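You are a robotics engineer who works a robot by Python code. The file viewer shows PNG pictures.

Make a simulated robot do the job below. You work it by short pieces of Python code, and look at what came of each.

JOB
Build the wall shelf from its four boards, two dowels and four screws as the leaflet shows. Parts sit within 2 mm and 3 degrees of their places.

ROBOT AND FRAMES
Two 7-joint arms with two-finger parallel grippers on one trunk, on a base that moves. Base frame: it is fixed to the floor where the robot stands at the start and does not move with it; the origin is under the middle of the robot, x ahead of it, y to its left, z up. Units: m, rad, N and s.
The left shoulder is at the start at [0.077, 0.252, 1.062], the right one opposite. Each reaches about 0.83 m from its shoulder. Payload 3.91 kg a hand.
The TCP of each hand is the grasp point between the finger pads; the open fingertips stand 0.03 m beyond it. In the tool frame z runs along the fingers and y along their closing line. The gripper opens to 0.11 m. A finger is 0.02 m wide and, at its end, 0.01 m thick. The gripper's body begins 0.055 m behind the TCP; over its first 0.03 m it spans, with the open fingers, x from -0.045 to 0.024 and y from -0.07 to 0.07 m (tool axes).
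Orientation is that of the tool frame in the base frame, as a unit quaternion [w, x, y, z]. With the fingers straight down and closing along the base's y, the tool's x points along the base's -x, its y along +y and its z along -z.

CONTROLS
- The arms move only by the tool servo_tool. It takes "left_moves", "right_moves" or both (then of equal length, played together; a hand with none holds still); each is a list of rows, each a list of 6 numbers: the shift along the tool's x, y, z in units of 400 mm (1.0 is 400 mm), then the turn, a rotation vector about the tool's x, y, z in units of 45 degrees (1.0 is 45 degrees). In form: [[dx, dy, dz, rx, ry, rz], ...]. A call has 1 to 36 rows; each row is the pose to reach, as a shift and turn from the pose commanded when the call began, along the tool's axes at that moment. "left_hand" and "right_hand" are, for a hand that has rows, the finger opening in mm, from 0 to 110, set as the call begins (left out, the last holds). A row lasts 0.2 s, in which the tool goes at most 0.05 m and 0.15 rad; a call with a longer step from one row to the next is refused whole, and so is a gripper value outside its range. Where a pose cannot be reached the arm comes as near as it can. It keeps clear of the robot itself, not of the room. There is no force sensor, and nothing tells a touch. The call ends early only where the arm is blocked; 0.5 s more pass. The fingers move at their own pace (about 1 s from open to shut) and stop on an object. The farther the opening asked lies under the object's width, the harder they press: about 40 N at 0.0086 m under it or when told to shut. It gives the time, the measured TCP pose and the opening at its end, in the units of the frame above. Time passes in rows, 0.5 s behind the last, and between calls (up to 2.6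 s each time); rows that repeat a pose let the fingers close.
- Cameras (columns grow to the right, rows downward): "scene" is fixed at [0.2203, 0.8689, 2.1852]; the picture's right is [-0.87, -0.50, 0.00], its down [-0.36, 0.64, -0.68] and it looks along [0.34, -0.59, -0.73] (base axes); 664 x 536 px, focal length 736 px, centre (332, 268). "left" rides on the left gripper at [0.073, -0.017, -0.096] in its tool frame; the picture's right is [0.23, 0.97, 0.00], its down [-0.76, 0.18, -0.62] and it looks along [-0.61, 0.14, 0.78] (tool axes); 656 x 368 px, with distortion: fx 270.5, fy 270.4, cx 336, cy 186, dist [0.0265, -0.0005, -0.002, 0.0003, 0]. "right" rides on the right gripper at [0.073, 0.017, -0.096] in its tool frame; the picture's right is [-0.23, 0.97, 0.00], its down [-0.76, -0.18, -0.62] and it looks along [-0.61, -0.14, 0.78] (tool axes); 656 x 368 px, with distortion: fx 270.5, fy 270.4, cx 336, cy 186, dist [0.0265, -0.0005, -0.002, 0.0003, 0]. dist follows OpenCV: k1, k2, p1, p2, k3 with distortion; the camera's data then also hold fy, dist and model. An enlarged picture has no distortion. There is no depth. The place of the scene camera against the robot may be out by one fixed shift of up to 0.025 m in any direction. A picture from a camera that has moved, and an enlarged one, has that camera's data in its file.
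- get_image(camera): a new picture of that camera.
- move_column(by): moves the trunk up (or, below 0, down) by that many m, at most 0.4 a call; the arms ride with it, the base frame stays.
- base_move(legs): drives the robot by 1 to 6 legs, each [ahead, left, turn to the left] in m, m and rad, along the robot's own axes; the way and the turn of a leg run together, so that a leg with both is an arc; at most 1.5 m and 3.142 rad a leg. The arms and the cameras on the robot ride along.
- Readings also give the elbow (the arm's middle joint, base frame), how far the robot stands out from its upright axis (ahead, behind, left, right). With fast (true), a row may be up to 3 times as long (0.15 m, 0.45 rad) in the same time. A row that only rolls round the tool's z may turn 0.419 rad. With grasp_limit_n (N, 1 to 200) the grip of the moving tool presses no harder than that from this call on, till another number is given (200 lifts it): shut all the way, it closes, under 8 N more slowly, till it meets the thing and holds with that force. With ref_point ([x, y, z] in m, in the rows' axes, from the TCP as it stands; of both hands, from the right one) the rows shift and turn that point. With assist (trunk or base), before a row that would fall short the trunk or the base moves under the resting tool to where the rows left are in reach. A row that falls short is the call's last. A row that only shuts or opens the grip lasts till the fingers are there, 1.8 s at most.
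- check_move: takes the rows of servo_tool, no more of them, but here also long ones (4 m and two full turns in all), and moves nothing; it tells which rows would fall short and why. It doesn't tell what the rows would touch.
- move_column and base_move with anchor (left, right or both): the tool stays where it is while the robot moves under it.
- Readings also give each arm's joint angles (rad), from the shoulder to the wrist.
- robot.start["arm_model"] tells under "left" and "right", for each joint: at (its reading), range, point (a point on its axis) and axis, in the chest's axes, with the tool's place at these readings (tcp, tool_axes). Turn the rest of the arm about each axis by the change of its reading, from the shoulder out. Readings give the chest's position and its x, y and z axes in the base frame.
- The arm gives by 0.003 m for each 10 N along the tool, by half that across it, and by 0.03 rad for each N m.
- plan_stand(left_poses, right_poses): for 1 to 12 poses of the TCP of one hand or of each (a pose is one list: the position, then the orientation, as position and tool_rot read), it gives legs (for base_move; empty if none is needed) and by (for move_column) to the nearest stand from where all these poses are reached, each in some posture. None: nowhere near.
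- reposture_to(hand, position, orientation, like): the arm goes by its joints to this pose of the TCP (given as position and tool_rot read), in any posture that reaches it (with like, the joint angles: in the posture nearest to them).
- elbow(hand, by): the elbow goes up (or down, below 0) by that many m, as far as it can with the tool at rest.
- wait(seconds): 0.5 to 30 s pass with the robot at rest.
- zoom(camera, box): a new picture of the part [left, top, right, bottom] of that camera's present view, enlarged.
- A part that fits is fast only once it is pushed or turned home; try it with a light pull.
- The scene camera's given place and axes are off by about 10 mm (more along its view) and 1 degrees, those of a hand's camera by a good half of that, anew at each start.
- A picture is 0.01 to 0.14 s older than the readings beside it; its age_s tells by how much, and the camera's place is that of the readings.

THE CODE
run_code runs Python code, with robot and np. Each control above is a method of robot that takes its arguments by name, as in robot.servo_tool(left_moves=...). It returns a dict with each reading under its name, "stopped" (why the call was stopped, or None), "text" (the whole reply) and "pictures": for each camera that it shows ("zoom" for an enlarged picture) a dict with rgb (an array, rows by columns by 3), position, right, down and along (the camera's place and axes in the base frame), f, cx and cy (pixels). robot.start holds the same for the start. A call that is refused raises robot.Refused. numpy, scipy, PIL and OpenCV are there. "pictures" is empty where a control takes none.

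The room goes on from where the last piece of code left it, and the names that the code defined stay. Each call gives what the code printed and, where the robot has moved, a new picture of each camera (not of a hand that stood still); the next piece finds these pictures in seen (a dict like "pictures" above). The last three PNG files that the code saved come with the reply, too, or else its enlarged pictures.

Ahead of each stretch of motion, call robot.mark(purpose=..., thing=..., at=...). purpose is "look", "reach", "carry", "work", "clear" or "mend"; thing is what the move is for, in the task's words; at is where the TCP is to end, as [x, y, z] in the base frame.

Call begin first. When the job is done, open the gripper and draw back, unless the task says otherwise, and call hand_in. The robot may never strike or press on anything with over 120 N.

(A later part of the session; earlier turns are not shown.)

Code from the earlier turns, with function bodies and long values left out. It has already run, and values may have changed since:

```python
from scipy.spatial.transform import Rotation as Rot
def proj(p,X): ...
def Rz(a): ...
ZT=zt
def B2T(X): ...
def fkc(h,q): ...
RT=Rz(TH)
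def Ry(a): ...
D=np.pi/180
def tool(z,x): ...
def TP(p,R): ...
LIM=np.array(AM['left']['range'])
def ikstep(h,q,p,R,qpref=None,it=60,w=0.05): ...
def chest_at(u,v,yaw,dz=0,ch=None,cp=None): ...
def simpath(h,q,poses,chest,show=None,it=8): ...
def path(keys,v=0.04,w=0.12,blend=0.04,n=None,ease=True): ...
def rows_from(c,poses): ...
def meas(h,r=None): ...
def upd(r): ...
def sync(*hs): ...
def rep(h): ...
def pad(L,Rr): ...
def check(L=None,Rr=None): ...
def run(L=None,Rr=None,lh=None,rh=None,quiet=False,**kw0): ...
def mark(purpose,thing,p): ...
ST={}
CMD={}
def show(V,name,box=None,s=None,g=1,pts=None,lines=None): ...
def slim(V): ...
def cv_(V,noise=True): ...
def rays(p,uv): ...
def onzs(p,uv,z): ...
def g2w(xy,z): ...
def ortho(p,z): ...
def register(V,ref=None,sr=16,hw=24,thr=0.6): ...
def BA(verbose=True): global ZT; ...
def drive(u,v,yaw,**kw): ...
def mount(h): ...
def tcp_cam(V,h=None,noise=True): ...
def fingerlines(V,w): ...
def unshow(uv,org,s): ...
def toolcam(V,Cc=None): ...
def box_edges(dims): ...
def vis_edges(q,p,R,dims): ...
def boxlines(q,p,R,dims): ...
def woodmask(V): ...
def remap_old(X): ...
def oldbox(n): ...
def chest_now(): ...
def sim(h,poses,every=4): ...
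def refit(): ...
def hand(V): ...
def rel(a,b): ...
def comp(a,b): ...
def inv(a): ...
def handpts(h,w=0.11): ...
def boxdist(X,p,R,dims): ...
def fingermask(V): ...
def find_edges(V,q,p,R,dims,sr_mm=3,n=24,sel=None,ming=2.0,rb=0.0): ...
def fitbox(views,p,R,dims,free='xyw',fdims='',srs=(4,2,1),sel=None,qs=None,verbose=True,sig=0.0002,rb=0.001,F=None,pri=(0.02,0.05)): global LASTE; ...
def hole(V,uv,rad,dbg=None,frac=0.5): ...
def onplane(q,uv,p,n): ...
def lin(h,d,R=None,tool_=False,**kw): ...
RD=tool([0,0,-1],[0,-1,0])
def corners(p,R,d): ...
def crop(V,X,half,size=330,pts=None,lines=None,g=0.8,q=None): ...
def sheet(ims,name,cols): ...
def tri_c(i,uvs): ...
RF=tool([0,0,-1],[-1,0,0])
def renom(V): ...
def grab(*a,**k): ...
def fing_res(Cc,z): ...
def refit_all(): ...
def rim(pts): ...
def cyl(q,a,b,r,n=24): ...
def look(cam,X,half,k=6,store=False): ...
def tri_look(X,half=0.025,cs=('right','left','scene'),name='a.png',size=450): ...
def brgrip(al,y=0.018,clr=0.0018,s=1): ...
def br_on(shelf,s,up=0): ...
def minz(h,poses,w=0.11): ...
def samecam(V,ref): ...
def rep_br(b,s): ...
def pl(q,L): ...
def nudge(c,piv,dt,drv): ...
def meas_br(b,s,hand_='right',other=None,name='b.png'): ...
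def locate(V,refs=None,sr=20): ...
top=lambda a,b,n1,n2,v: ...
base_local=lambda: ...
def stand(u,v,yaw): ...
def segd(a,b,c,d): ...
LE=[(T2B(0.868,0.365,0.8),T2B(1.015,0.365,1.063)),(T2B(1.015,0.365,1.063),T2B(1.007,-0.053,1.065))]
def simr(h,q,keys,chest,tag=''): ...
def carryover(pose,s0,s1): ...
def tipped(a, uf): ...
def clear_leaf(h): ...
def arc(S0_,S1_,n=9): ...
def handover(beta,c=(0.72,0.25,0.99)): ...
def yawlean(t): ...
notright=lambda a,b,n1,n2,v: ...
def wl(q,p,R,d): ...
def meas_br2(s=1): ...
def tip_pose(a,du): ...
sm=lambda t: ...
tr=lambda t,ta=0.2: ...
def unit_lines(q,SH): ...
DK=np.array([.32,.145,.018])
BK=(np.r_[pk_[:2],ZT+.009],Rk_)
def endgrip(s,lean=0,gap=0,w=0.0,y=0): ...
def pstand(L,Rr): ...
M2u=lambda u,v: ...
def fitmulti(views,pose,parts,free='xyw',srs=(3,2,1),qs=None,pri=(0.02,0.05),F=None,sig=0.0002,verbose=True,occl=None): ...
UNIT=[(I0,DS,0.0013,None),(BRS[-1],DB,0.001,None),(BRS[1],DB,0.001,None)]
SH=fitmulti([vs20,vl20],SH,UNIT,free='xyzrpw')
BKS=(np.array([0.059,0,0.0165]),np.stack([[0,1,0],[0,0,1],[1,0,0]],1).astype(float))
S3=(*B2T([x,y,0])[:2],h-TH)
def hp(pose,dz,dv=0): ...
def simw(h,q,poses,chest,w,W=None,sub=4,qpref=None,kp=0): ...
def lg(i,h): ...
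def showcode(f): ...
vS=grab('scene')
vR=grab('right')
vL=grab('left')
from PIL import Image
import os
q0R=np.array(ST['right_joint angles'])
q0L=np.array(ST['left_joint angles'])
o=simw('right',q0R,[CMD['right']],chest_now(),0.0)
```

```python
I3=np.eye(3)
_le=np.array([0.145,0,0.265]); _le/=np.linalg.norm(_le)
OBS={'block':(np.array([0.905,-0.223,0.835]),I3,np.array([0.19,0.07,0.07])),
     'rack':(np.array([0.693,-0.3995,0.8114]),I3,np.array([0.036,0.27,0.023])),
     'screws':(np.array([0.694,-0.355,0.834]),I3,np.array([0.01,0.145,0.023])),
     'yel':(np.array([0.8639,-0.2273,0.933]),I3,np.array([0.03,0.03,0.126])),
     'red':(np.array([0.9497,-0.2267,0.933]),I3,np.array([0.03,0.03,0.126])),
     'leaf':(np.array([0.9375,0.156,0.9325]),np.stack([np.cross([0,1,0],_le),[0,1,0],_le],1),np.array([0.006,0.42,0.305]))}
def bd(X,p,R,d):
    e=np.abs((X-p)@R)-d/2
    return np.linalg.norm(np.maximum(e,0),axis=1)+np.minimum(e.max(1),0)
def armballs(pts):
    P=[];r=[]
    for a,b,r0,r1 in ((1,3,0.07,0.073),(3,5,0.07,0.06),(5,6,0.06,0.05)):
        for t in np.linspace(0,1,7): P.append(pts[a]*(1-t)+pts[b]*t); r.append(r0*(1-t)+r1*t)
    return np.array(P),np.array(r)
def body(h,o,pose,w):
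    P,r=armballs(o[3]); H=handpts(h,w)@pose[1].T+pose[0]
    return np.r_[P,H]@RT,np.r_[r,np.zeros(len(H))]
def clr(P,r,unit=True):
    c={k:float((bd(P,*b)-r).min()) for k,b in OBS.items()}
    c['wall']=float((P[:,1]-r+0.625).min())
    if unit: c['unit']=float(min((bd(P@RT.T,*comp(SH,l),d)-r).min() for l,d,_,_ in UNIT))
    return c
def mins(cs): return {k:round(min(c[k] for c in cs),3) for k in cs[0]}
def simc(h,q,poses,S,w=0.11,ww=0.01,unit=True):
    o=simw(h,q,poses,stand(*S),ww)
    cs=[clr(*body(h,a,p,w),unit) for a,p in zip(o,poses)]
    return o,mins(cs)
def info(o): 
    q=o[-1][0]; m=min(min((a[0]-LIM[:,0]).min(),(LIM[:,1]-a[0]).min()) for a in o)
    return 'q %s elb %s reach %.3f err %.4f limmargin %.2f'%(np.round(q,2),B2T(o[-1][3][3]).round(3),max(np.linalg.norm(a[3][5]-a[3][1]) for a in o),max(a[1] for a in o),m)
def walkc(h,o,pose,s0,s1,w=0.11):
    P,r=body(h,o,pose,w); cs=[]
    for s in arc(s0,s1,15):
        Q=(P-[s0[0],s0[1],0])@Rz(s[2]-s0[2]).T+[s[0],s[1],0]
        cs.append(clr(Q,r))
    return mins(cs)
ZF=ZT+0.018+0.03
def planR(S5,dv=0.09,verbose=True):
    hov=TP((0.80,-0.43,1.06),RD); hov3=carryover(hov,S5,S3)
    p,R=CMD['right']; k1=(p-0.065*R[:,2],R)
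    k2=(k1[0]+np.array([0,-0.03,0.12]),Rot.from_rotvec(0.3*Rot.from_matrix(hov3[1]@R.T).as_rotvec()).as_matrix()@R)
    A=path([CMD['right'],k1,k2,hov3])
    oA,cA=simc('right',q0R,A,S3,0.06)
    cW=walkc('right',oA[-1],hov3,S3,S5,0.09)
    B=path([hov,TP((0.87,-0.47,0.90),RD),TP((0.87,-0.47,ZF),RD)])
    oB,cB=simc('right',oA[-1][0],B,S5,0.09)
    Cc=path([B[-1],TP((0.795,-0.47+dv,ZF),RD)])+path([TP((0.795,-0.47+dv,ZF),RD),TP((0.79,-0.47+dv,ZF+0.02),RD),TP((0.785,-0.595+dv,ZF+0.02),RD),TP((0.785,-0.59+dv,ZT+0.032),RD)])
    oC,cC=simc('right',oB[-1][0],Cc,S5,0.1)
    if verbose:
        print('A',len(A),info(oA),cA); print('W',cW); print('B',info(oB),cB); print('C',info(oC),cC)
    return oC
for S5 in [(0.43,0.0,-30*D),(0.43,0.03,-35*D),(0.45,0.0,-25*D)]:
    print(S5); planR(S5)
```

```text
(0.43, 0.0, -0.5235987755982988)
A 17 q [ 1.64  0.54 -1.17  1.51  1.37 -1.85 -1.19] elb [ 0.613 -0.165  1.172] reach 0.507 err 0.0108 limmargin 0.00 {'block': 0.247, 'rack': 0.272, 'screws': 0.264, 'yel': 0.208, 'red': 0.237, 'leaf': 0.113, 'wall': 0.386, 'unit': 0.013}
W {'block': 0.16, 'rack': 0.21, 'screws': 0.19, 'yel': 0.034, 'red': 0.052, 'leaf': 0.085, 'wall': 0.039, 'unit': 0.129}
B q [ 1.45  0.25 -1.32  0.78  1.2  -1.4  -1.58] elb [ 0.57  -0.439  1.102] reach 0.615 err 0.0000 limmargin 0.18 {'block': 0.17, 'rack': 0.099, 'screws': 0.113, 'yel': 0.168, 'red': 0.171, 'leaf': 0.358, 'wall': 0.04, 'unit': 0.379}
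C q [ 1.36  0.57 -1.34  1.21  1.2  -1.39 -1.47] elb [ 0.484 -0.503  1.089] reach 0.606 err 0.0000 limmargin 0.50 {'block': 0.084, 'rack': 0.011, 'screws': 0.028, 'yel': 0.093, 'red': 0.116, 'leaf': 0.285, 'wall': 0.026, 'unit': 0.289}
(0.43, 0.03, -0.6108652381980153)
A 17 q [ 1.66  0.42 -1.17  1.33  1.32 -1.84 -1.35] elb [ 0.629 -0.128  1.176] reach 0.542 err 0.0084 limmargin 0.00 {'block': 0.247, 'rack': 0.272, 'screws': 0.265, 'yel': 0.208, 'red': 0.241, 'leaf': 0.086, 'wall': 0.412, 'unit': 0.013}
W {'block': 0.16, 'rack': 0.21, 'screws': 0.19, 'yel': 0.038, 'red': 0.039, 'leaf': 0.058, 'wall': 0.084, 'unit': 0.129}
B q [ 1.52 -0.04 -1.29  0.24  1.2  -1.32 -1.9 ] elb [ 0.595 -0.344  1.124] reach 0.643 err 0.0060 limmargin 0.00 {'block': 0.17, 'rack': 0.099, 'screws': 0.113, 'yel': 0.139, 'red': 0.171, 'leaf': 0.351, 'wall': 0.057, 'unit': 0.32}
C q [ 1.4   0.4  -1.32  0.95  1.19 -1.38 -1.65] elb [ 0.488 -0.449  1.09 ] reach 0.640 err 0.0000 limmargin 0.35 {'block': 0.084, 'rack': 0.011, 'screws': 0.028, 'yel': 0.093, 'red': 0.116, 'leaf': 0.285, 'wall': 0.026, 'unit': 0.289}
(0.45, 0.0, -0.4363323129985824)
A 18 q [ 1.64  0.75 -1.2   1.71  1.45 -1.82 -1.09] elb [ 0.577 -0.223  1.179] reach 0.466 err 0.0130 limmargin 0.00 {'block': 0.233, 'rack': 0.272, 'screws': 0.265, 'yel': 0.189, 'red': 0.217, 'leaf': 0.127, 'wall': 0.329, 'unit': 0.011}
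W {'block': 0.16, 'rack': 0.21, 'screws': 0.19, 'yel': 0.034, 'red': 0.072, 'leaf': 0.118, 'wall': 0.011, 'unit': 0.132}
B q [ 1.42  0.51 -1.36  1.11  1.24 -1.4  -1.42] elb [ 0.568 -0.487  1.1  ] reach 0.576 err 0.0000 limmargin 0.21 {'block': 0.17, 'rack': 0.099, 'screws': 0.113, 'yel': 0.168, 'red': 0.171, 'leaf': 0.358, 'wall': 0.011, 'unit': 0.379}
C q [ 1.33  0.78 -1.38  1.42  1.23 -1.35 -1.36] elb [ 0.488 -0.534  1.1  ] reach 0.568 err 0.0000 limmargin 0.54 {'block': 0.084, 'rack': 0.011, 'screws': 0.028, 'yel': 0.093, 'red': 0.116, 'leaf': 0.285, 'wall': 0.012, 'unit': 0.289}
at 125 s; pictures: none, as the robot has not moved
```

```python
def slerp(Ra,Rb,f): return Rot.from_rotvec(f*Rot.from_matrix(Rb@Ra.T).as_rotvec()).as_matrix()@Ra
def planA(S5,hovR,hovL):
    hov3=carryover(hovR,S5,S3); hl3=carryover(hovL,S5,S3)
    p,R=CMD['right']; k1=(p-0.06*R[:,2]+[0,0,0.005],R)
    k2=(k1[0]+RT@np.array([0.015,-0.02,0.11]),slerp(R,hov3[1],0.45))
    KR=[CMD['right'],k1,k2,hov3]
    pl,Rl=CMD['left']
    m=TP((0.72,0.42,1.03),Rz(10*D)@tool([0,-0.25,-1],[1,0,0]))
    KL=[CMD['left'],m,hl3]
    n=max(len(path(KR)),len(path(KL,w=0.135)))
    return path(KL,n=n),path(KR,n=n)
def pair(oL,oR,PL,PR,wl=0.1,wr=0.1):
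    out=[]
    for a,b,c,d in zip(oL,oR,PL,PR):
        P,r=body('left',a,c,wl); Q,s=body('right',b,d,wr)
        out.append((np.linalg.norm(P[:,None]-Q[None],axis=2)-r[:,None]-s[None]).min())
    return np.round(out,3)
for S5,dv in [((0.43,0.0,-30*D),0.10),((0.42,-0.01,-30*D),0.10),((0.40,-0.02,-35*D),0.10),((0.40,-0.03,-30*D),0.10),((0.38,-0.04,-35*D),0.10)]:
    print('==',S5,dv)
    hovR=TP((0.80,-0.44,1.06),RD); hovL=TP((0.76,-0.20,1.06),RD)
    AL,AR=planA(S5,hovR,hovL)
    oR,c=simc('right',q0R,AR,S3,0.06); print('AR',len(AR),info(oR),c)
    oL,c=simc('left',q0L,AL,S3,0.11); print('AL',info(oL),c)
    print(' pair',pair(oL,oR,AL,AR).min())
    print('WR',walkc('right',oR[-1],AR[-1],S3,S5,0.09)); print('WL',walkc('left',oL[-1],AL[-1],S3,S5,0.1))
    B=path([hovR,TP((0.87,-0.48,0.90),RD),TP((0.87,-0.48,ZF),RD)])
    oB,c=simc('right',oR[-1][0],B,S5,0.09); print('B',info(oB),c)
    Cc=path([B[-1],TP((0.795,-0.48+dv,ZF),RD)])+path([TP((0.795,-0.48+dv,ZF),RD),TP((0.79,-0.48+dv,ZF+0.02),RD),TP((0.785,-0.595+dv,ZF+0.02),RD),TP((0.785,-0.59+dv,ZT+0.032),RD)])
    oC,c=simc('right',oB[-1][0],Cc,S5,0.1); print('C',info(oC),c)
    CL=path([hovL,TP((0.785,-0.405+dv,0.97),RD),TP((0.785,-0.41+dv,ZT+0.032),RD)])
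    oCL,c=simc('left',oL[-1][0],CL,S5,0.1); print('CL',info(oCL),c)
    print(' pair',pair(oCL[-1:],oC[-1:],CL[-1:],Cc[-1:]))
```

```text
== (0.43, 0.0, -0.5235987755982988) 0.1
AR 23 q [ 1.6   0.53 -1.1   1.49  1.32 -1.89 -1.23] elb [ 0.612 -0.163  1.161] reach 0.511 err 0.0044 limmargin 0.00 {'block': 0.242, 'rack': 0.26, 'screws': 0.251, 'yel': 0.204, 'red': 0.23, 'leaf': 0.109, 'wall': 0.389, 'unit': 0.01}
AL q [ 1.78  0.23 -1.42  1.84 -1.6   1.72  0.55] elb [0.647 0.535 1.206] reach 0.437 err 0.0000 limmargin 0.29 {'block': 0.438, 'rack': 0.501, 'screws': 0.511, 'yel': 0.406, 'red': 0.442, 'leaf': 0.131, 'wall': 0.766, 'unit': 0.107}
 pair 0.052
WR {'block': 0.16, 'rack': 0.21, 'screws': 0.19, 'yel': 0.034, 'red': 0.051, 'leaf': 0.081, 'wall': 0.041, 'unit': 0.129}
WL {'block': 0.16, 'rack': 0.214, 'screws': 0.198, 'yel': 0.045, 'red': 0.12, 'leaf': 0.107, 'wall': 0.327, 'unit': 0.129}
B q [ 1.44  0.24 -1.26  0.74  1.15 -1.41 -1.63] elb [ 0.571 -0.436  1.099] reach 0.619 err 0.0000 limmargin 0.14 {'block': 0.18, 'rack': 0.099, 'screws': 0.116, 'yel': 0.176, 'red': 0.181, 'leaf': 0.368, 'wall': 0.042, 'unit': 0.382}
C q [ 1.32  0.56 -1.28  1.24  1.15 -1.42 -1.45] elb [ 0.482 -0.499  1.079] reach 0.612 err 0.0000 limmargin 0.46 {'block': 0.084, 'rack': 0.011, 'screws': 0.028, 'yel': 0.093, 'red': 0.116, 'leaf': 0.285, 'wall': 0.036, 'unit': 0.289}
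CL q [ 1.49 -0.12 -1.7   1.06 -1.85  1.33  0.19] elb [ 0.812 -0.013  1.103] reach 0.583 err 0.0000 limmargin 0.28 {'block': 0.018, 'rack': 0.011, 'screws': 0.018, 'yel': 0.012, 'red': 0.082, 'leaf': 0.106, 'wall': 0.217, 'unit': 0.121}
 pair [0.028]
== (0.42, -0.01, -0.5235987755982988) 0.1
AR 23 q [ 1.6   0.49 -1.1   1.46  1.3  -1.89 -1.22] elb [ 0.617 -0.152  1.161] reach 0.516 err 0.0044 limmargin 0.00 {'block': 0.242, 'rack': 0.262, 'screws': 0.253, 'yel': 0.204, 'red': 0.237, 'leaf': 0.105, 'wall': 0.4, 'unit': 0.01}
AL q [ 1.78  0.27 -1.42  1.86 -1.6   1.72  0.53] elb [0.645 0.548 1.205] reach 0.432 err 0.0000 limmargin 0.29 {'block': 0.448, 'rack': 0.513, 'screws': 0.523, 'yel': 0.417, 'red': 0.451, 'leaf': 0.131, 'wall': 0.78, 'unit': 0.107}
 pair 0.051
WR {'block': 0.16, 'rack': 0.21, 'screws': 0.19, 'yel': 0.035, 'red': 0.049, 'leaf': 0.078, 'wall': 0.038, 'unit': 0.129}
WL {'block': 0.16, 'rack': 0.214, 'screws': 0.198, 'yel': 0.045, 'red': 0.12, 'leaf': 0.109, 'wall': 0.327, 'unit': 0.129}
B q [ 1.45  0.19 -1.25  0.68  1.14 -1.41 -1.64] elb [ 0.572 -0.433  1.101] reach 0.624 err 0.0000 limmargin 0.14 {'block': 0.18, 'rack': 0.099, 'screws': 0.116, 'yel': 0.176, 'red': 0.181, 'leaf': 0.368, 'wall': 0.039, 'unit': 0.382}
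C q [ 1.32  0.52 -1.28  1.21  1.14 -1.43 -1.44] elb [ 0.482 -0.503  1.078] reach 0.617 err 0.0000 limmargin 0.46 {'block': 0.084, 'rack': 0.011, 'screws': 0.028, 'yel': 0.093, 'red': 0.116, 'leaf': 0.285, 'wall': 0.036, 'unit': 0.289}
CL q [ 1.49 -0.08 -1.69  1.1  -1.86  1.33  0.18] elb [ 0.811 -0.013  1.103] reach 0.578 err 0.0000 limmargin 0.30 {'block': 0.018, 'rack': 0.011, 'screws': 0.018, 'yel': 0.012, 'red': 0.082, 'leaf': 0.109, 'wall': 0.217, 'unit': 0.12}
 pair [0.028]
== (0.4, -0.02, -0.6108652381980153) 0.1
AR 22 q [ 1.63  0.28 -1.09  1.25  1.22 -1.89 -1.32] elb [ 0.64  -0.083  1.164] reach 0.554 err 0.0025 limmargin 0.00 {'block': 0.242, 'rack': 0.265, 'screws': 0.26, 'yel': 0.208, 'red': 0.28, 'leaf': 0.085, 'wall': 0.455, 'unit': 0.011}
AL q [ 1.76  0.43 -1.39  1.94 -1.59  1.73  0.54] elb [0.631 0.598 1.201] reach 0.432 err 0.0000 limmargin 0.27 {'block': 0.49, 'rack': 0.557, 'screws': 0.568, 'yel': 0.464, 'red': 0.492, 'leaf': 0.131, 'wall': 0.837, 'unit': 0.107}
 pair 0.047
WR {'block': 0.16, 'rack': 0.21, 'screws': 0.19, 'yel': 0.04, 'red': 0.039, 'leaf': 0.053, 'wall': 0.065, 'unit': 0.129}
WL {'block': 0.16, 'rack': 0.214, 'screws': 0.198, 'yel': 0.045, 'red': 0.12, 'leaf': 0.104, 'wall': 0.327, 'unit': 0.129}
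B q [ 1.45  0.06 -1.28  0.64  1.09 -1.42 -1.63] elb [ 0.541 -0.42   1.1  ] reach 0.633 err 0.0367 limmargin 0.14 {'block': 0.18, 'rack': 0.099, 'screws': 0.116, 'yel': 0.165, 'red': 0.181, 'leaf': 0.368, 'wall': 0.047, 'unit': 0.37}
C q [ 1.37  0.3  -1.29  0.98  1.12 -1.42 -1.53] elb [ 0.482 -0.474  1.08 ] reach 0.634 err 0.0444 limmargin 0.39 {'block': 0.084, 'rack': 0.011, 'screws': 0.028, 'yel': 0.093, 'red': 0.116, 'leaf': 0.285, 'wall': 0.036, 'unit': 0.289}
CL q [ 1.48  0.09 -1.65  1.23 -1.88  1.34  0.23] elb [ 0.825 -0.014  1.1  ] reach 0.558 err 0.0000 limmargin 0.29 {'block': 0.018, 'rack': 0.011, 'screws': 0.018, 'yel': 0.009, 'red': 0.082, 'leaf': 0.102, 'wall': 0.217, 'unit': 0.12}
 pair [0.028]
== (0.4, -0.03, -0.5235987755982988) 0.1
AR 23 q [ 1.61  0.42 -1.1   1.4   1.28 -1.89 -1.21] elb [ 0.627 -0.127  1.161] reach 0.528 err 0.0044 limmargin 0.00 {'block': 0.242, 'rack': 0.264, 'screws': 0.258, 'yel': 0.205, 'red': 0.254, 'leaf': 0.099, 'wall': 0.423, 'unit': 0.01}
AL q [ 1.77  0.35 -1.41  1.89 -1.59  1.72  0.49] elb [0.639 0.573 1.204] reach 0.432 err 0.0000 limmargin 0.28 {'block': 0.467, 'rack': 0.538, 'screws': 0.547, 'yel': 0.439, 'red': 0.47, 'leaf': 0.131, 'wall': 0.807, 'unit': 0.107}
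 pair 0.05
WR {'block': 0.16, 'rack': 0.21, 'screws': 0.19, 'yel': 0.035, 'red': 0.045, 'leaf': 0.07, 'wall': 0.034, 'unit': 0.129}
WL {'block': 0.16, 'rack': 0.214, 'screws': 0.198, 'yel': 0.045, 'red': 0.12, 'leaf': 0.117, 'wall': 0.327, 'unit': 0.129}
B q [ 1.47  0.08 -1.25  0.51  1.14 -1.38 -1.67] elb [ 0.575 -0.422  1.108] reach 0.634 err 0.0000 limmargin 0.14 {'block': 0.18, 'rack': 0.099, 'screws': 0.116, 'yel': 0.174, 'red': 0.181, 'leaf': 0.368, 'wall': 0.036, 'unit': 0.378}
C q [ 1.34  0.45 -1.28  1.16  1.13 -1.43 -1.42] elb [ 0.482 -0.508  1.076] reach 0.628 err 0.0000 limmargin 0.45 {'block': 0.084, 'rack': 0.011, 'screws': 0.028, 'yel': 0.093, 'red': 0.116, 'leaf': 0.285, 'wall': 0.036, 'unit': 0.289}
CL q [ 1.49 -0.   -1.67  1.16 -1.87  1.34  0.17] elb [ 0.807 -0.012  1.101] reach 0.568 err 0.0000 limmargin 0.30 {'block': 0.018, 'rack': 0.011, 'screws': 0.018, 'yel': 0.012, 'red': 0.082, 'leaf': 0.116, 'wall': 0.217, 'unit': 0.119}
 pair [0.028]
== (0.38, -0.04, -0.6108652381980153) 0.1
AR 22 q [ 1.64  0.2  -1.09  1.17  1.2  -1.88 -1.31] elb [ 0.645 -0.057  1.167] reach 0.566 err 0.0025 limmargin 0.00 {'block': 0.242, 'rack': 0.265, 'screws': 0.263, 'yel': 0.211, 'red': 0.282, 'leaf': 0.081, 'wall': 0.47, 'unit': 0.011}
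AL q [ 1.75  0.51 -1.38  1.97 -1.59  1.74  0.49] elb [0.621 0.622 1.2  ] reach 0.432 err 0.0000 limmargin 0.27 {'block': 0.512, 'rack': 0.583, 'screws': 0.593, 'yel': 0.488, 'red': 0.515, 'leaf': 0.131, 'wall': 0.865, 'unit': 0.107}
 pair 0.045
WR {'block': 0.16, 'rack': 0.21, 'screws': 0.19, 'yel': 0.04, 'red': 0.038, 'leaf': 0.048, 'wall': 0.064, 'unit': 0.13}
WL {'block': 0.16, 'rack': 0.214, 'screws': 0.198, 'yel': 0.045, 'red': 0.12, 'leaf': 0.113, 'wall': 0.327, 'unit': 0.129}
B q [-0.9   2.57  0.49  0.97  0.44  1.03  1.21] elb [ 0.389 -0.565  1.308] reach 0.643 err 0.3323 limmargin 0.00 {'block': 0.176, 'rack': 0.099, 'screws': 0.116, 'yel': 0.155, 'red': 0.181, 'leaf': 0.365, 'wall': -0.177, 'unit': 0.364}
C q [-1.15  2.57  0.96  1.17 -1.32  0.96  1.79] elb [ 0.408 -0.567  1.246] reach 0.580 err 0.3025 limmargin 0.00 {'block': 0.084, 'rack': 0.011, 'screws': 0.028, 'yel': 0.093, 'red': 0.116, 'leaf': 0.285, 'wall': -0.103, 'unit': 0.289}
CL q [ 1.48  0.16 -1.64  1.28 -1.89  1.35  0.21] elb [ 0.818 -0.013  1.099] reach 0.550 err 0.0000 limmargin 0.28 {'block': 0.018, 'rack': 0.011, 'screws': 0.018, 'yel': 0.011, 'red': 0.082, 'leaf': 0.109, 'wall': 0.217, 'unit': 0.119}
 pair [0.028]
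at 125 s; pictures: none, as the robot has not moved
```

```python
def boardpts():
    return np.array([[x,y,z] for x in np.linspace(-.16,.16,17) for y in np.linspace(-.0725,.0725,9) for z in (-.009,.009)])
BP=boardpts()
def bclr(poses,s0=None,s1=None):
    cs=[]
    for p,R in poses:
        P=(BP@R.T+p)@RT; cs.append(clr(P,np.zeros(len(P))))
    return mins(cs)
def planCarry(S5,S6,qL,qR,BK1,gL,gR):
    BT=comp(SH,BKS)
    up=(BK1[0]+[0,0,0.225],BK1[1])
    hv6=(np.r_[BT[0][:2],1.034]+RT@[-0.02,0,0],Rz(np.arctan2(BT[1][1,0],BT[1][0,0])))
    hv5=carryover(hv6,S6,S5)
    mid=(np.zeros(3)+(gL[0]+gR[0])/2,I3)
    K=[comp(b,mid) for b in (BK1,up,hv5)]
    M=path(K,v=0.035,w=0.11); Bs=[comp(m,inv(mid)) for m in M]
    PL=[comp(b,gL) for b in Bs]; PR=[comp(b,gR) for b in Bs]
    oL,c=simc('left',qL,PL,S5,0.1); print('liftL',len(PL),info(oL),c)
    oR,c=simc('right',qR,PR,S5,0.1); print('liftR',info(oR),c)
    print(' pair',pair(oL,oR,PL,PR).min(),'board',bclr(Bs))
    print(' walk board',bclr([carryover(hv5,S5,s) for s in arc(S5,S6,20)]))
    print(' WL',walkc('left',oL[-1],PL[-1],S5,S6,0.1)); print(' WR',walkc('right',oR[-1],PR[-1],S5,S6,0.1))
    Bs=path([hv6,(BT[0]+0.03*BT[1][:,2],BT[1]),BT])
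    PL=[comp(b,gL) for b in Bs]; PR=[comp(b,gR) for b in Bs]
    oL,c=simc('left',oL[-1][0],PL,S6,0.1); print('placeL',info(oL),c)
    oR,c=simc('right',oR[-1][0],PR,S6,0.1); print('placeR',info(oR),c)
    print(' pair',pair(oL,oR,PL,PR).min())
    return PL,PR
S5=(0.435,0.0,-28*D); dv=0.09
hovR=TP((0.80,-0.44,1.06),RD)
for hl,mm in [((0.76,-0.20,1.06),0),((0.77,-0.25,1.06),0),((0.70,-0.15,1.06),0),((0.72,-0.10,1.02),0)]:
    hovL=TP(hl,RD)
    AL,AR=planA(S5,hovR,hovL)
    oL,c=simc('left',q0L,AL,S3,0.11); print('AL',info(oL))
    CL=path([hovL,TP((0.78,-0.405+dv,0.97),RD),TP((0.78,-0.41+dv,ZT+0.032),RD)])
    oCL,c=simc('left',oL[-1][0],CL,S5,0.1); print('CL',info(oCL),c)
BK1=TP((0.882,-0.5+dv,0.8089),I3)
gL=(np.array([-0.10,0.0825,0.023]),RD); gR=(np.array([-0.10,-0.0825,0.023]),RD)
qR1=simw('right',np.array([1.32,0.56,-1.28,1.24,1.15,-1.42,-1.45]),[comp(BK1,gR)],stand(*S5),0.01)[-1][0]
qL1=simw('left',oCL[-1][0],[comp(BK1,gL)],stand(*S5),0.01)[-1][0]
for S6 in [(0.30,0.05,0),(0.30,0.10,-8*D)]:
    print('==',S6); PL,PR=planCarry(S5,S6,qL1,qR1,BK1,gL,gR)
```

```text
AL q [ 1.79  0.19 -1.43  1.81 -1.6   1.71  0.54] elb [0.649 0.519 1.207] reach 0.443 err 0.0000 limmargin 0.29
CL q [ 1.48 -0.21 -1.71  0.96 -1.84  1.32  0.15] elb [ 0.797 -0.023  1.105] reach 0.595 err 0.0000 limmargin 0.19 {'block': 0.024, 'rack': 0.009, 'screws': 0.013, 'yel': 0.02, 'red': 0.09, 'leaf': 0.11, 'wall': 0.207, 'unit': 0.123}
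AL q [ 1.81  0.06 -1.44  1.59 -1.61  1.7   0.44] elb [0.651 0.477 1.212] reach 0.492 err 0.0000 limmargin 0.31
CL q [ 1.48 -0.21 -1.71  0.96 -1.84  1.32  0.15] elb [ 0.797 -0.023  1.105] reach 0.595 err 0.0000 limmargin 0.19 {'block': 0.024, 'rack': 0.009, 'screws': 0.013, 'yel': 0.02, 'red': 0.09, 'leaf': 0.124, 'wall': 0.207, 'unit': 0.123}
AL q [ 1.78  0.22 -1.42  2.09 -1.56  1.72  0.79] elb [0.648 0.529 1.204] reach 0.432 err 0.0000 limmargin 0.28
CL q [ 1.49 -0.21 -1.72  0.96 -1.83  1.32  0.15] elb [ 0.797 -0.023  1.106] reach 0.595 err 0.0000 limmargin 0.19 {'block': 0.024, 'rack': 0.009, 'screws': 0.013, 'yel': 0.02, 'red': 0.09, 'leaf': 0.105, 'wall': 0.207, 'unit': 0.124}
AL q [ 1.69  0.39 -1.47  2.24 -1.66  1.69  0.75] elb [0.632 0.586 1.175] reach 0.432 err 0.0000 limmargin 0.28
CL q [ 1.48 -0.21 -1.7   0.96 -1.85  1.33  0.15] elb [ 0.796 -0.023  1.103] reach 0.595 err 0.0000 limmargin 0.19 {'block': 0.024, 'rack': 0.009, 'screws': 0.013, 'yel': 0.019, 'red': 0.09, 'leaf': 0.076, 'wall': 0.207, 'unit': 0.101}
== (0.3, 0.05, 0)
liftL 19 q [ 1.85  0.16 -1.5   1.86 -1.55  1.64  1.68] elb [0.887 0.069 1.224] reach 0.600 err 0.0000 limmargin 0.16 {'block': 0.035, 'rack': 0.011, 'screws': 0.015, 'yel': 0.024, 'red': 0.092, 'leaf': 0.124, 'wall': 0.199, 'unit': 0.128}
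liftR q [ 1.74  0.21 -1.33  1.36  1.42 -1.76 -2.  ] elb [ 0.617 -0.433  1.194] reach 0.540 err 0.0000 limmargin 0.19 {'block': 0.157, 'rack': 0.011, 'screws': 0.055, 'yel': 0.034, 'red': 0.036, 'leaf': 0.182, 'wall': 0.012, 'unit': 0.243}
 pair 0.013 board {'block': 0.079, 'rack': 0.011, 'screws': 0.023, 'yel': 0.029, 'red': 0.029, 'leaf': -0.001, 'wall': 0.142, 'unit': 0.13}
 walk board {'block': 0.155, 'rack': 0.202, 'screws': 0.182, 'yel': 0.029, 'red': 0.04, 'leaf': -0.001, 'wall': 0.299, 'unit': 0.124}
 WL {'block': 0.165, 'rack': 0.204, 'screws': 0.184, 'yel': 0.102, 'red': 0.171, 'leaf': 0.125, 'wall': 0.354, 'unit': 0.13}
 WR {'block': 0.157, 'rack': 0.242, 'screws': 0.23, 'yel': 0.031, 'red': 0.036, 'leaf': 0.084, 'wall': 0.119, 'unit': 0.128}
placeL q [ 1.68  0.15 -1.75  1.82 -1.9   1.43  1.69] elb [0.662 0.321 1.162] reach 0.441 err 0.0000 limmargin 0.38 {'block': 0.19, 'rack': 0.23, 'screws': 0.242, 'yel': 0.224, 'red': 0.278, 'leaf': 0.189, 'wall': 0.57, 'unit': 0.022}
placeR q [ 1.59  0.22 -1.48  1.35  1.21 -1.5  -2.  ] elb [ 0.655 -0.25   1.142] reach 0.538 err 0.0000 limmargin 0.27 {'block': 0.146, 'rack': 0.247, 'screws': 0.227, 'yel': 0.138, 'red': 0.174, 'leaf': 0.055, 'wall': 0.299, 'unit': 0.047}
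 pair 0.013
== (0.3, 0.1, -0.13962634015954636)
liftL 20 q [ 1.85  0.17 -1.5   1.84 -1.55  1.64  1.79] elb [0.888 0.07  1.225] reach 0.600 err 0.0000 limmargin 0.16 {'block': 0.035, 'rack': 0.011, 'screws': 0.015, 'yel': 0.024, 'red': 0.092, 'leaf': 0.125, 'wall': 0.199, 'unit': 0.128}
liftR q [ 1.76  0.14 -1.35  1.27  1.42 -1.74 -2.15] elb [ 0.631 -0.412  1.199] reach 0.551 err 0.0000 limmargin 0.19 {'block': 0.157, 'rack': 0.011, 'screws': 0.055, 'yel': 0.039, 'red': 0.032, 'leaf': 0.16, 'wall': 0.012, 'unit': 0.234}
 pair 0.006 board {'block': 0.079, 'rack': 0.011, 'screws': 0.023, 'yel': 0.029, 'red': 0.029, 'leaf': -0.002, 'wall': 0.142, 'unit': 0.126}
 walk board {'block': 0.155, 'rack': 0.203, 'screws': 0.183, 'yel': 0.029, 'red': 0.041, 'leaf': 0.004, 'wall': 0.312, 'unit': 0.124}
 WL {'block': 0.165, 'rack': 0.204, 'screws': 0.184, 'yel': 0.101, 'red': 0.168, 'leaf': 0.125, 'wall': 0.35, 'unit': 0.131}
 WR {'block': 0.157, 'rack': 0.253, 'screws': 0.244, 'yel': 0.031, 'red': 0.032, 'leaf': 0.082, 'wall': 0.14, 'unit': 0.128}
placeL q [ 1.69  0.15 -1.75  1.79 -1.89  1.44  1.81] elb [0.696 0.317 1.164] reach 0.447 err 0.0000 limmargin 0.38 {'block': 0.19, 'rack': 0.23, 'screws': 0.242, 'yel': 0.224, 'red': 0.278, 'leaf': 0.189, 'wall': 0.57, 'unit': 0.022}
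placeR q [ 1.6   0.15 -1.48  1.26  1.23 -1.48 -2.15] elb [ 0.616 -0.222  1.144] reach 0.553 err 0.0000 limmargin 0.28 {'block': 0.146, 'rack': 0.256, 'screws': 0.24, 'yel': 0.154, 'red': 0.174, 'leaf': 0.055, 'wall': 0.326, 'unit': 0.047}
 pair 0.006
at 125 s; pictures: none, as the robot has not moved
```

```python
S5=(0.435,0.0,-30*D); S6=(0.31,0.05,0.0)
hovR=TP((0.80,-0.44,1.06),RD); hovL=TP((0.76,-0.20,1.06),RD)
AL,AR=planA(S5,hovR,hovL)
c53=lambda P:carryover(P,S5,S3); c63=lambda P:carryover(P,S6,S3)
BT=comp(SH,BKS)
up=(BK1[0]+[0,0,0.225],BK1[1])
hv6=(np.r_[BT[0][:2],1.034]+RT@[-0.05,0,0],Rz(np.arctan2(BT[1][1,0],BT[1][0,0])))
Ls=AL[2::3]+[AL[-1],c53(TP((0.78,-0.315,0.97),RD)),c53(comp(BK1,gL)),c53(comp(up,gL)),c63(comp(hv6,gL)),c63(comp(BT,gL))]
Rs=AR[2::3]+[AR[-1],c53(TP((0.78,-0.49,0.97),RD)),c53(comp(BK1,gR)),c53(comp(up,gR)),c63(comp(hv6,gR)),c63(comp(BT,gR))]
print(len(Ls),check(Ls,Rs))
print(check(AL,AR))
```

```text
13 every row is in reach
every row is in reach
at 125 s; pictures: scene
```

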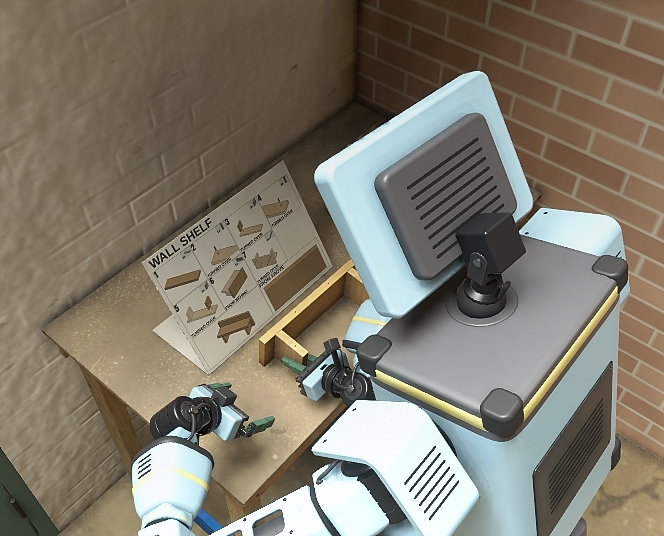

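```python
for dd in (0.01,0.02,0.03):
    g1=(gL[0]-[0,dd/2,0],RD); g2=(gR[0]+[0,dd/2,0],RD)
    Ls=AL[2::3]+[AL[-1],c53(TP((0.78,-0.315,0.97),RD)),c53(comp(BK1,g1)),c53(comp(up,g1)),c63(comp(hv6,g1)),c63(comp(BT,g1))]
    Rs=AR[2::3]+[AR[-1],c53(TP((0.78,-0.49,0.97),RD)),c53(comp(BK1,g2)),c53(comp(up,g2)),c63(comp(hv6,g2)),c63(comp(BT,g2))]
    print(dd,check(Ls,Rs))
oR=simw('right',q0R,AR,chest_now(),0.01)
for o,P in zip(oR,AR):
    X,r=body('right',o,P,0.06)
    d=np.min([bd(X@RT.T,*comp(SH,l),dm)-r for l,dm,_,_ in UNIT],0); i=d.argmin()
    print(B2T(P[0]).round(3),round(d[i],3),i,X[i].round(3),o[0].round(2),round(o[1],4))
```

```text
0.01 every row is in reach
0.02 every row is in reach
0.03 right hand would fall short: row 12 (row 12: the arm would meet the other arm; short by 0.092 m and 0.471 rad; another posture of the arm reaches the last pose; with assist the robot looks for a place from which the rows are in reach)
[0.713 0.234 0.844] 0.021 23 [0.71  0.264 0.835] [ 1.42  0.07 -2.21  1.72 -0.12 -1.74 -0.94] 0.0
[0.693 0.234 0.852] 0.021 37 [0.697 0.264 0.862] [ 1.41  0.07 -2.21  1.79 -0.13 -1.81 -0.96] 0.0
[0.671 0.234 0.863] 0.02 35 [0.703 0.264 0.863] [ 1.4   0.07 -2.2   1.86 -0.13 -1.89 -0.97] 0.0
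[0.664 0.233 0.875] 0.018 35 [0.697 0.261 0.875] [ 1.4   0.08 -2.15  1.92 -0.09 -1.92 -0.98] 0.0
[0.665 0.23  0.888] 0.014 35 [0.7   0.257 0.887] [ 1.4   0.11 -2.07  1.96 -0.03 -1.93 -0.99] 0.0
[0.667 0.228 0.901] 0.013 35 [0.702 0.253 0.899] [ 1.41  0.13 -1.99  2.    0.04 -1.94 -1.  ] 0.0
[0.669 0.226 0.914] 0.01 21 [0.695 0.253 0.893] [ 1.41  0.16 -1.91  2.03  0.11 -1.95 -1.  ] 0.0
[0.671 0.223 0.927] 0.017 21 [0.697 0.25  0.906] [ 1.41  0.17 -1.83  2.05  0.19 -1.97 -1.  ] 0.0
[0.672 0.221 0.941] 0.028 21 [0.699 0.248 0.918] [ 1.4   0.19 -1.75  2.07  0.27 -1.98 -1.  ] 0.0
[0.674 0.219 0.954] 0.04 21 [0.7   0.245 0.931] [ 1.4   0.2  -1.67  2.08  0.35 -2.   -1.  ] 0.0
[0.676 0.216 0.966] 0.052 21 [0.702 0.242 0.943] [ 1.41  0.21 -1.6   2.09  0.44 -2.01 -0.99] 0.0022
[0.683 0.208 0.978] 0.061 21 [0.709 0.233 0.953] [ 1.42  0.23 -1.53  2.09  0.53 -2.01 -0.97] 0.0012
[0.696 0.192 0.986] 0.068 21 [0.721 0.217 0.961] [ 1.43  0.29 -1.46  2.08  0.62 -1.99 -0.98] 0.0
[0.709 0.175 0.994] 0.076 22 [0.74  0.208 0.97 ] [ 1.44  0.34 -1.39  2.06  0.7  -1.97 -1.  ] 0.0
[0.723 0.158 1.003] 0.081 21 [0.748 0.183 0.976] [ 1.44  0.38 -1.32  2.03  0.79 -1.94 -1.02] 0.0
[0.737 0.141 1.011] 0.085 21 [0.761 0.165 0.984] [ 1.45  0.42 -1.26  1.98  0.87 -1.92 -1.05] 0.0
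[0.751 0.124 1.019] 0.091 21 [0.775 0.148 0.992] [ 1.47  0.46 -1.21  1.93  0.95 -1.91 -1.07] 0.0
[0.765 0.107 1.027] 0.097 28 [0.743 0.091 0.992] [ 1.48  0.49 -1.17  1.86  1.03 -1.9  -1.1 ] 0.0
[0.778 0.09  1.035] 0.103 28 [0.755 0.077 1.001] [ 1.5   0.51 -1.13  1.79  1.1  -1.89 -1.14] 0.0
[0.792 0.073 1.044] 0.111 28 [0.766 0.062 1.011] [ 1.51  0.52 -1.1   1.7   1.17 -1.89 -1.17] 0.0
[0.806 0.056 1.052] 0.119 28 [0.777 0.048 1.02 ] [ 1.54  0.53 -1.07  1.6   1.23 -1.9  -1.21] 0.0
[0.816 0.044 1.058] 0.126 28 [0.786 0.037 1.028] [ 1.56  0.53 -1.06  1.52  1.27 -1.91 -1.24] 0.0
[0.82  0.039 1.06 ] 0.129 28 [0.789 0.033 1.03 ] [ 1.57  0.53 -1.06  1.49  1.29 -1.91 -1.25] 0.0
at 125 s; pictures: scene
```

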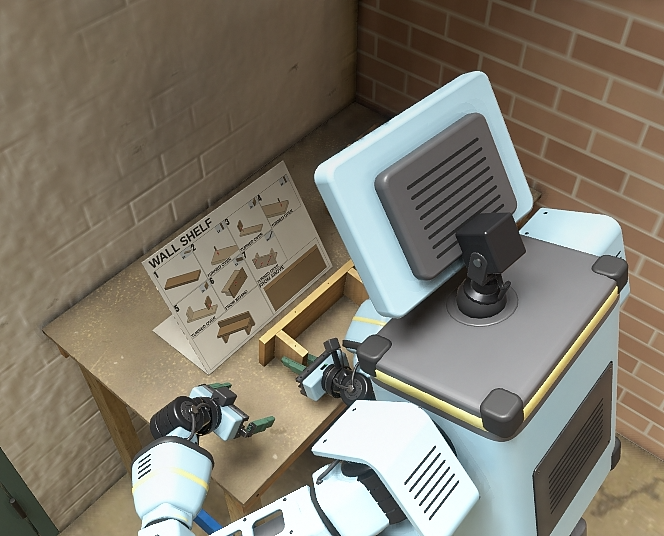

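```python
hov3=c53(hovR); hl3=c53(hovL)
p,R=CMD['right']; k1=(p-0.03*R[:,2]+[0,0,0.03],slerp(R,hov3[1],0.04))
k2=(p+RT@np.array([-0.015,-0.015,0.125]),slerp(R,hov3[1],0.35))
KR=[CMD['right'],k1,k2,hov3]
KL=[CMD['left'],TP((0.72,0.42,1.03),Rz(10*D)@tool([0,-0.25,-1],[1,0,0])),hl3]
n=max(len(path(KR))+3,len(path(KL,w=0.135)))
AL=path(KL,n=n); AR=[CMD['right']]*3+path(KR,n=n-3)
oR,c=simc('right',q0R,AR,S3,0.09); print(n,info(oR),c)
oL,c=simc('left',q0L,AL,S3,0.11); print(info(oL),c,pair(oL,oR,AL,AR).min())
t=check(AL,AR); print(t)
if t.startswith('every') and c['unit']>0.01:
    mark('clear','bracket',hov3[0]); r=run(AL,AR,lh=100,rh=90)
```

```text
23 q [ 1.57  0.54 -1.06  1.52  1.3  -1.91 -1.22] elb [ 0.609 -0.165  1.155] reach 0.506 err 0.0000 limmargin 0.05 {'block': 0.243, 'rack': 0.257, 'screws': 0.248, 'yel': 0.204, 'red': 0.23, 'leaf': 0.101, 'wall': 0.387, 'unit': 0.02}
q [ 1.78  0.23 -1.42  1.84 -1.59  1.72  0.57] elb [0.647 0.532 1.206] reach 0.435 err 0.0000 limmargin 0.29 {'block': 0.437, 'rack': 0.5, 'screws': 0.509, 'yel': 0.405, 'red': 0.442, 'leaf': 0.131, 'wall': 0.763, 'unit': 0.107} 0.057
every row is in reach
left T [0.664  0.2261 1.0601] err mm [-0.9 -1.1  0.1] deg [ 0.06 -0.15 -0.06] w 0.1001 q [1.796, 0.213, -1.438, 1.822, -1.59, 1.703, 0.559] elb [0.646 0.532 1.211]
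right T [0.8193 0.0393 1.0591] err mm [-0.5 -0.2 -0.9] deg [ 0.16 -0.2   0.26] w 0.0896 q [1.665, 0.576, -1.215, 1.501, 1.395, -1.81, -1.225] elb [ 0.603 -0.172  1.183]
at 130 s; pictures: scene, right, left
```

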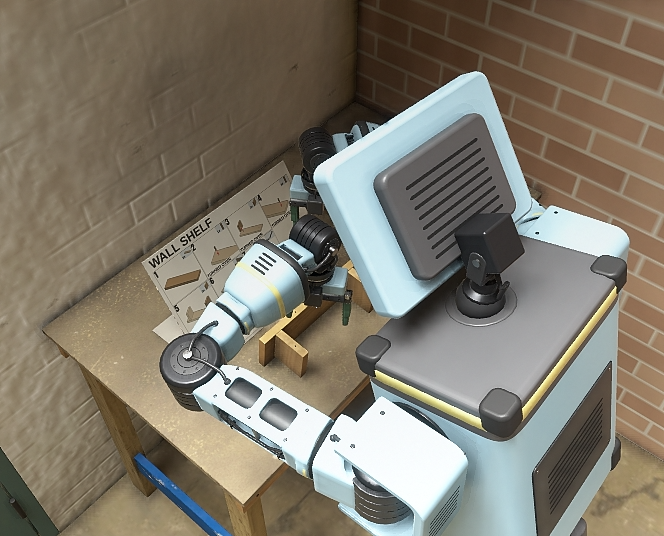

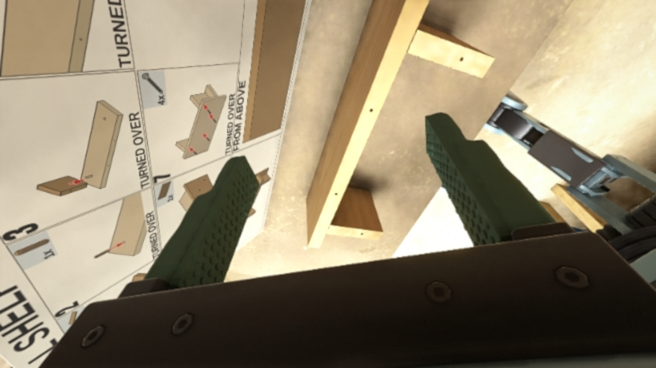

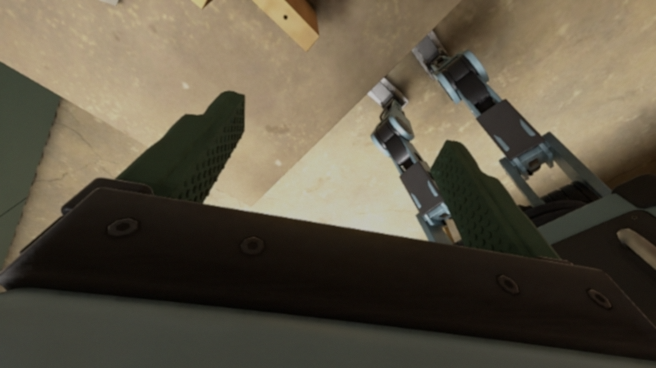

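```python
uR=grab('right',k=4); uL=grab('left',k=3); uS=grab('scene',k=4)
for V in (uR,uL):
    try: locate(V)
    except Exception as e: print('locate fail',e)
PIL=np.array([[0.05,-0.119,0.059],[0.05,-0.055,0],[0.05,0.055,0],[0.05,0.119,0.059]])
PW=PIL@SH[1].T+SH[0]
ims=[]
for V in (uR,uS,uL):
    q=cv_(V)
    for X in PW:
        ims.append(crop(V,X,0.02,300,pts=[X]))
sheet(ims,'a.png',4)
q=cv_(uR); show(uR,'b.png',lines=unit_lines(q,SH))
```

```text
view 49 right ref 0 matches 137 inl 119 rms mm 0.116 mean shift mm [-0.3149  1.528 ]
view 49 right ref 12 matches 54 inl 40 rms mm 0.151 mean shift mm [-0.353   1.4444]
located [ 0.4 -0.   0.5 -1.3  2.   0.7]
view 50 left ref 0 matches 155 inl 153 rms mm 0.082 mean shift mm [0.1586 0.417 ]
view 50 left ref 12 matches 37 inl 37 rms mm 0.126 mean shift mm [0.1355 0.358 ]
located [ 0.2 -0.6 -0.2 -2.2  0.4  0.1]
Traceback (most recent call last):
  File "code103", line 13, in <module>
    sheet(ims,'a.png',4)
    ~~~~~^^^^^^^^^^^^^^^
  File "code32", line 17, in sheet
    Image.fromarray(np.vstack([np.hstack(ims[i:i+cols]) for i in range(0,len(ims),cols)])).save(name)
                               ~~~~~~~~~^^^^^^^^^^^^^^^
ValueError: setting an array element with a sequence. The requested array has an inhomogeneous shape after 1 dimensions. The detected shape was (2,) + inhomogeneous part.
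at 130 s; pictures: 1041_zoom.png, 1042_zoom.png, 1043_zoom.png
```

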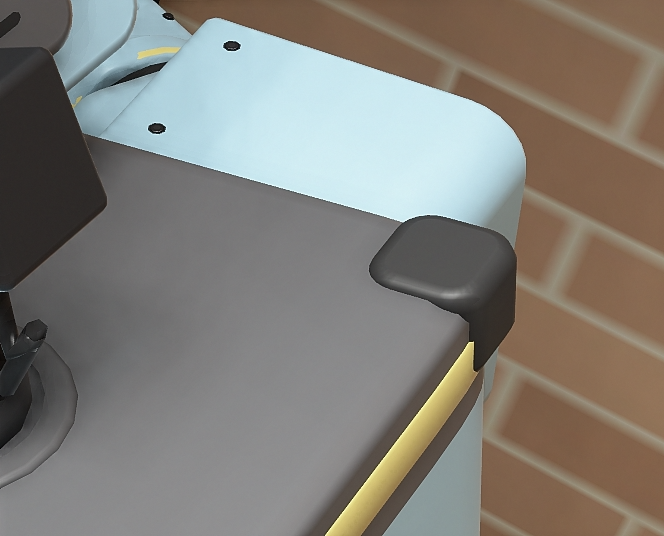

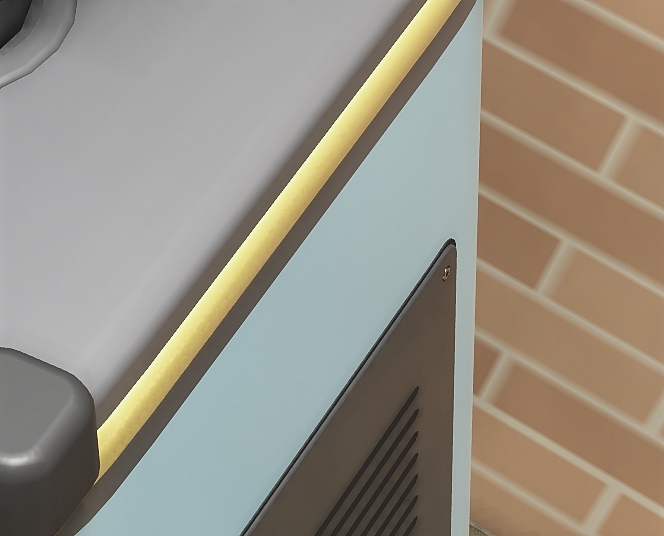

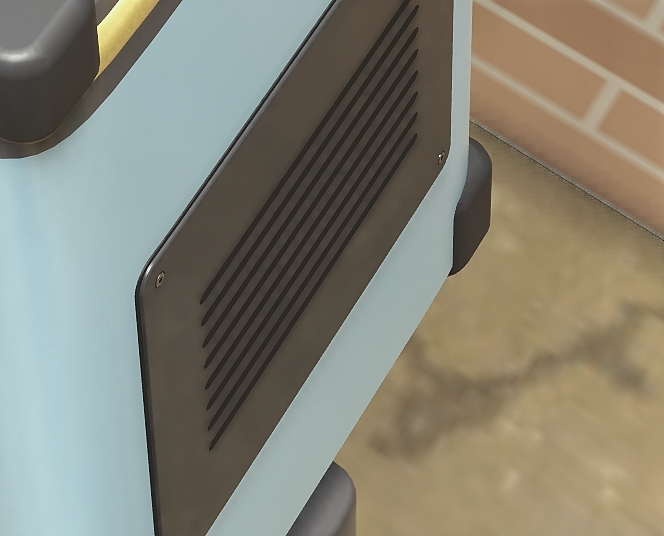

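```python
x=crop(uR,PW[0],0.02,300,pts=[PW[0]]); print(type(x),[type(a) for a in x] if isinstance(x,tuple) else x.shape)
def cr(*a,**k):
    x=crop(*a,**k); return x[0] if isinstance(x,tuple) else x
ims=[cr(V,X,0.02,300,pts=[X]) for V in (uR,uS,uL) for X in PW]
sheet(ims,'a.png',4)
q=cv_(uR); show(uR,'b.png',lines=unit_lines(q,SH))
print(proj(q,PW[0]))
```

```text
<class 'tuple'> [<class 'numpy.ndarray'>, <class 'function'>]
b.png origin (0, 0) scale 0.5335
[[1841.9536  245.0557]]
at 130 s; pictures: a.png, b.png
```

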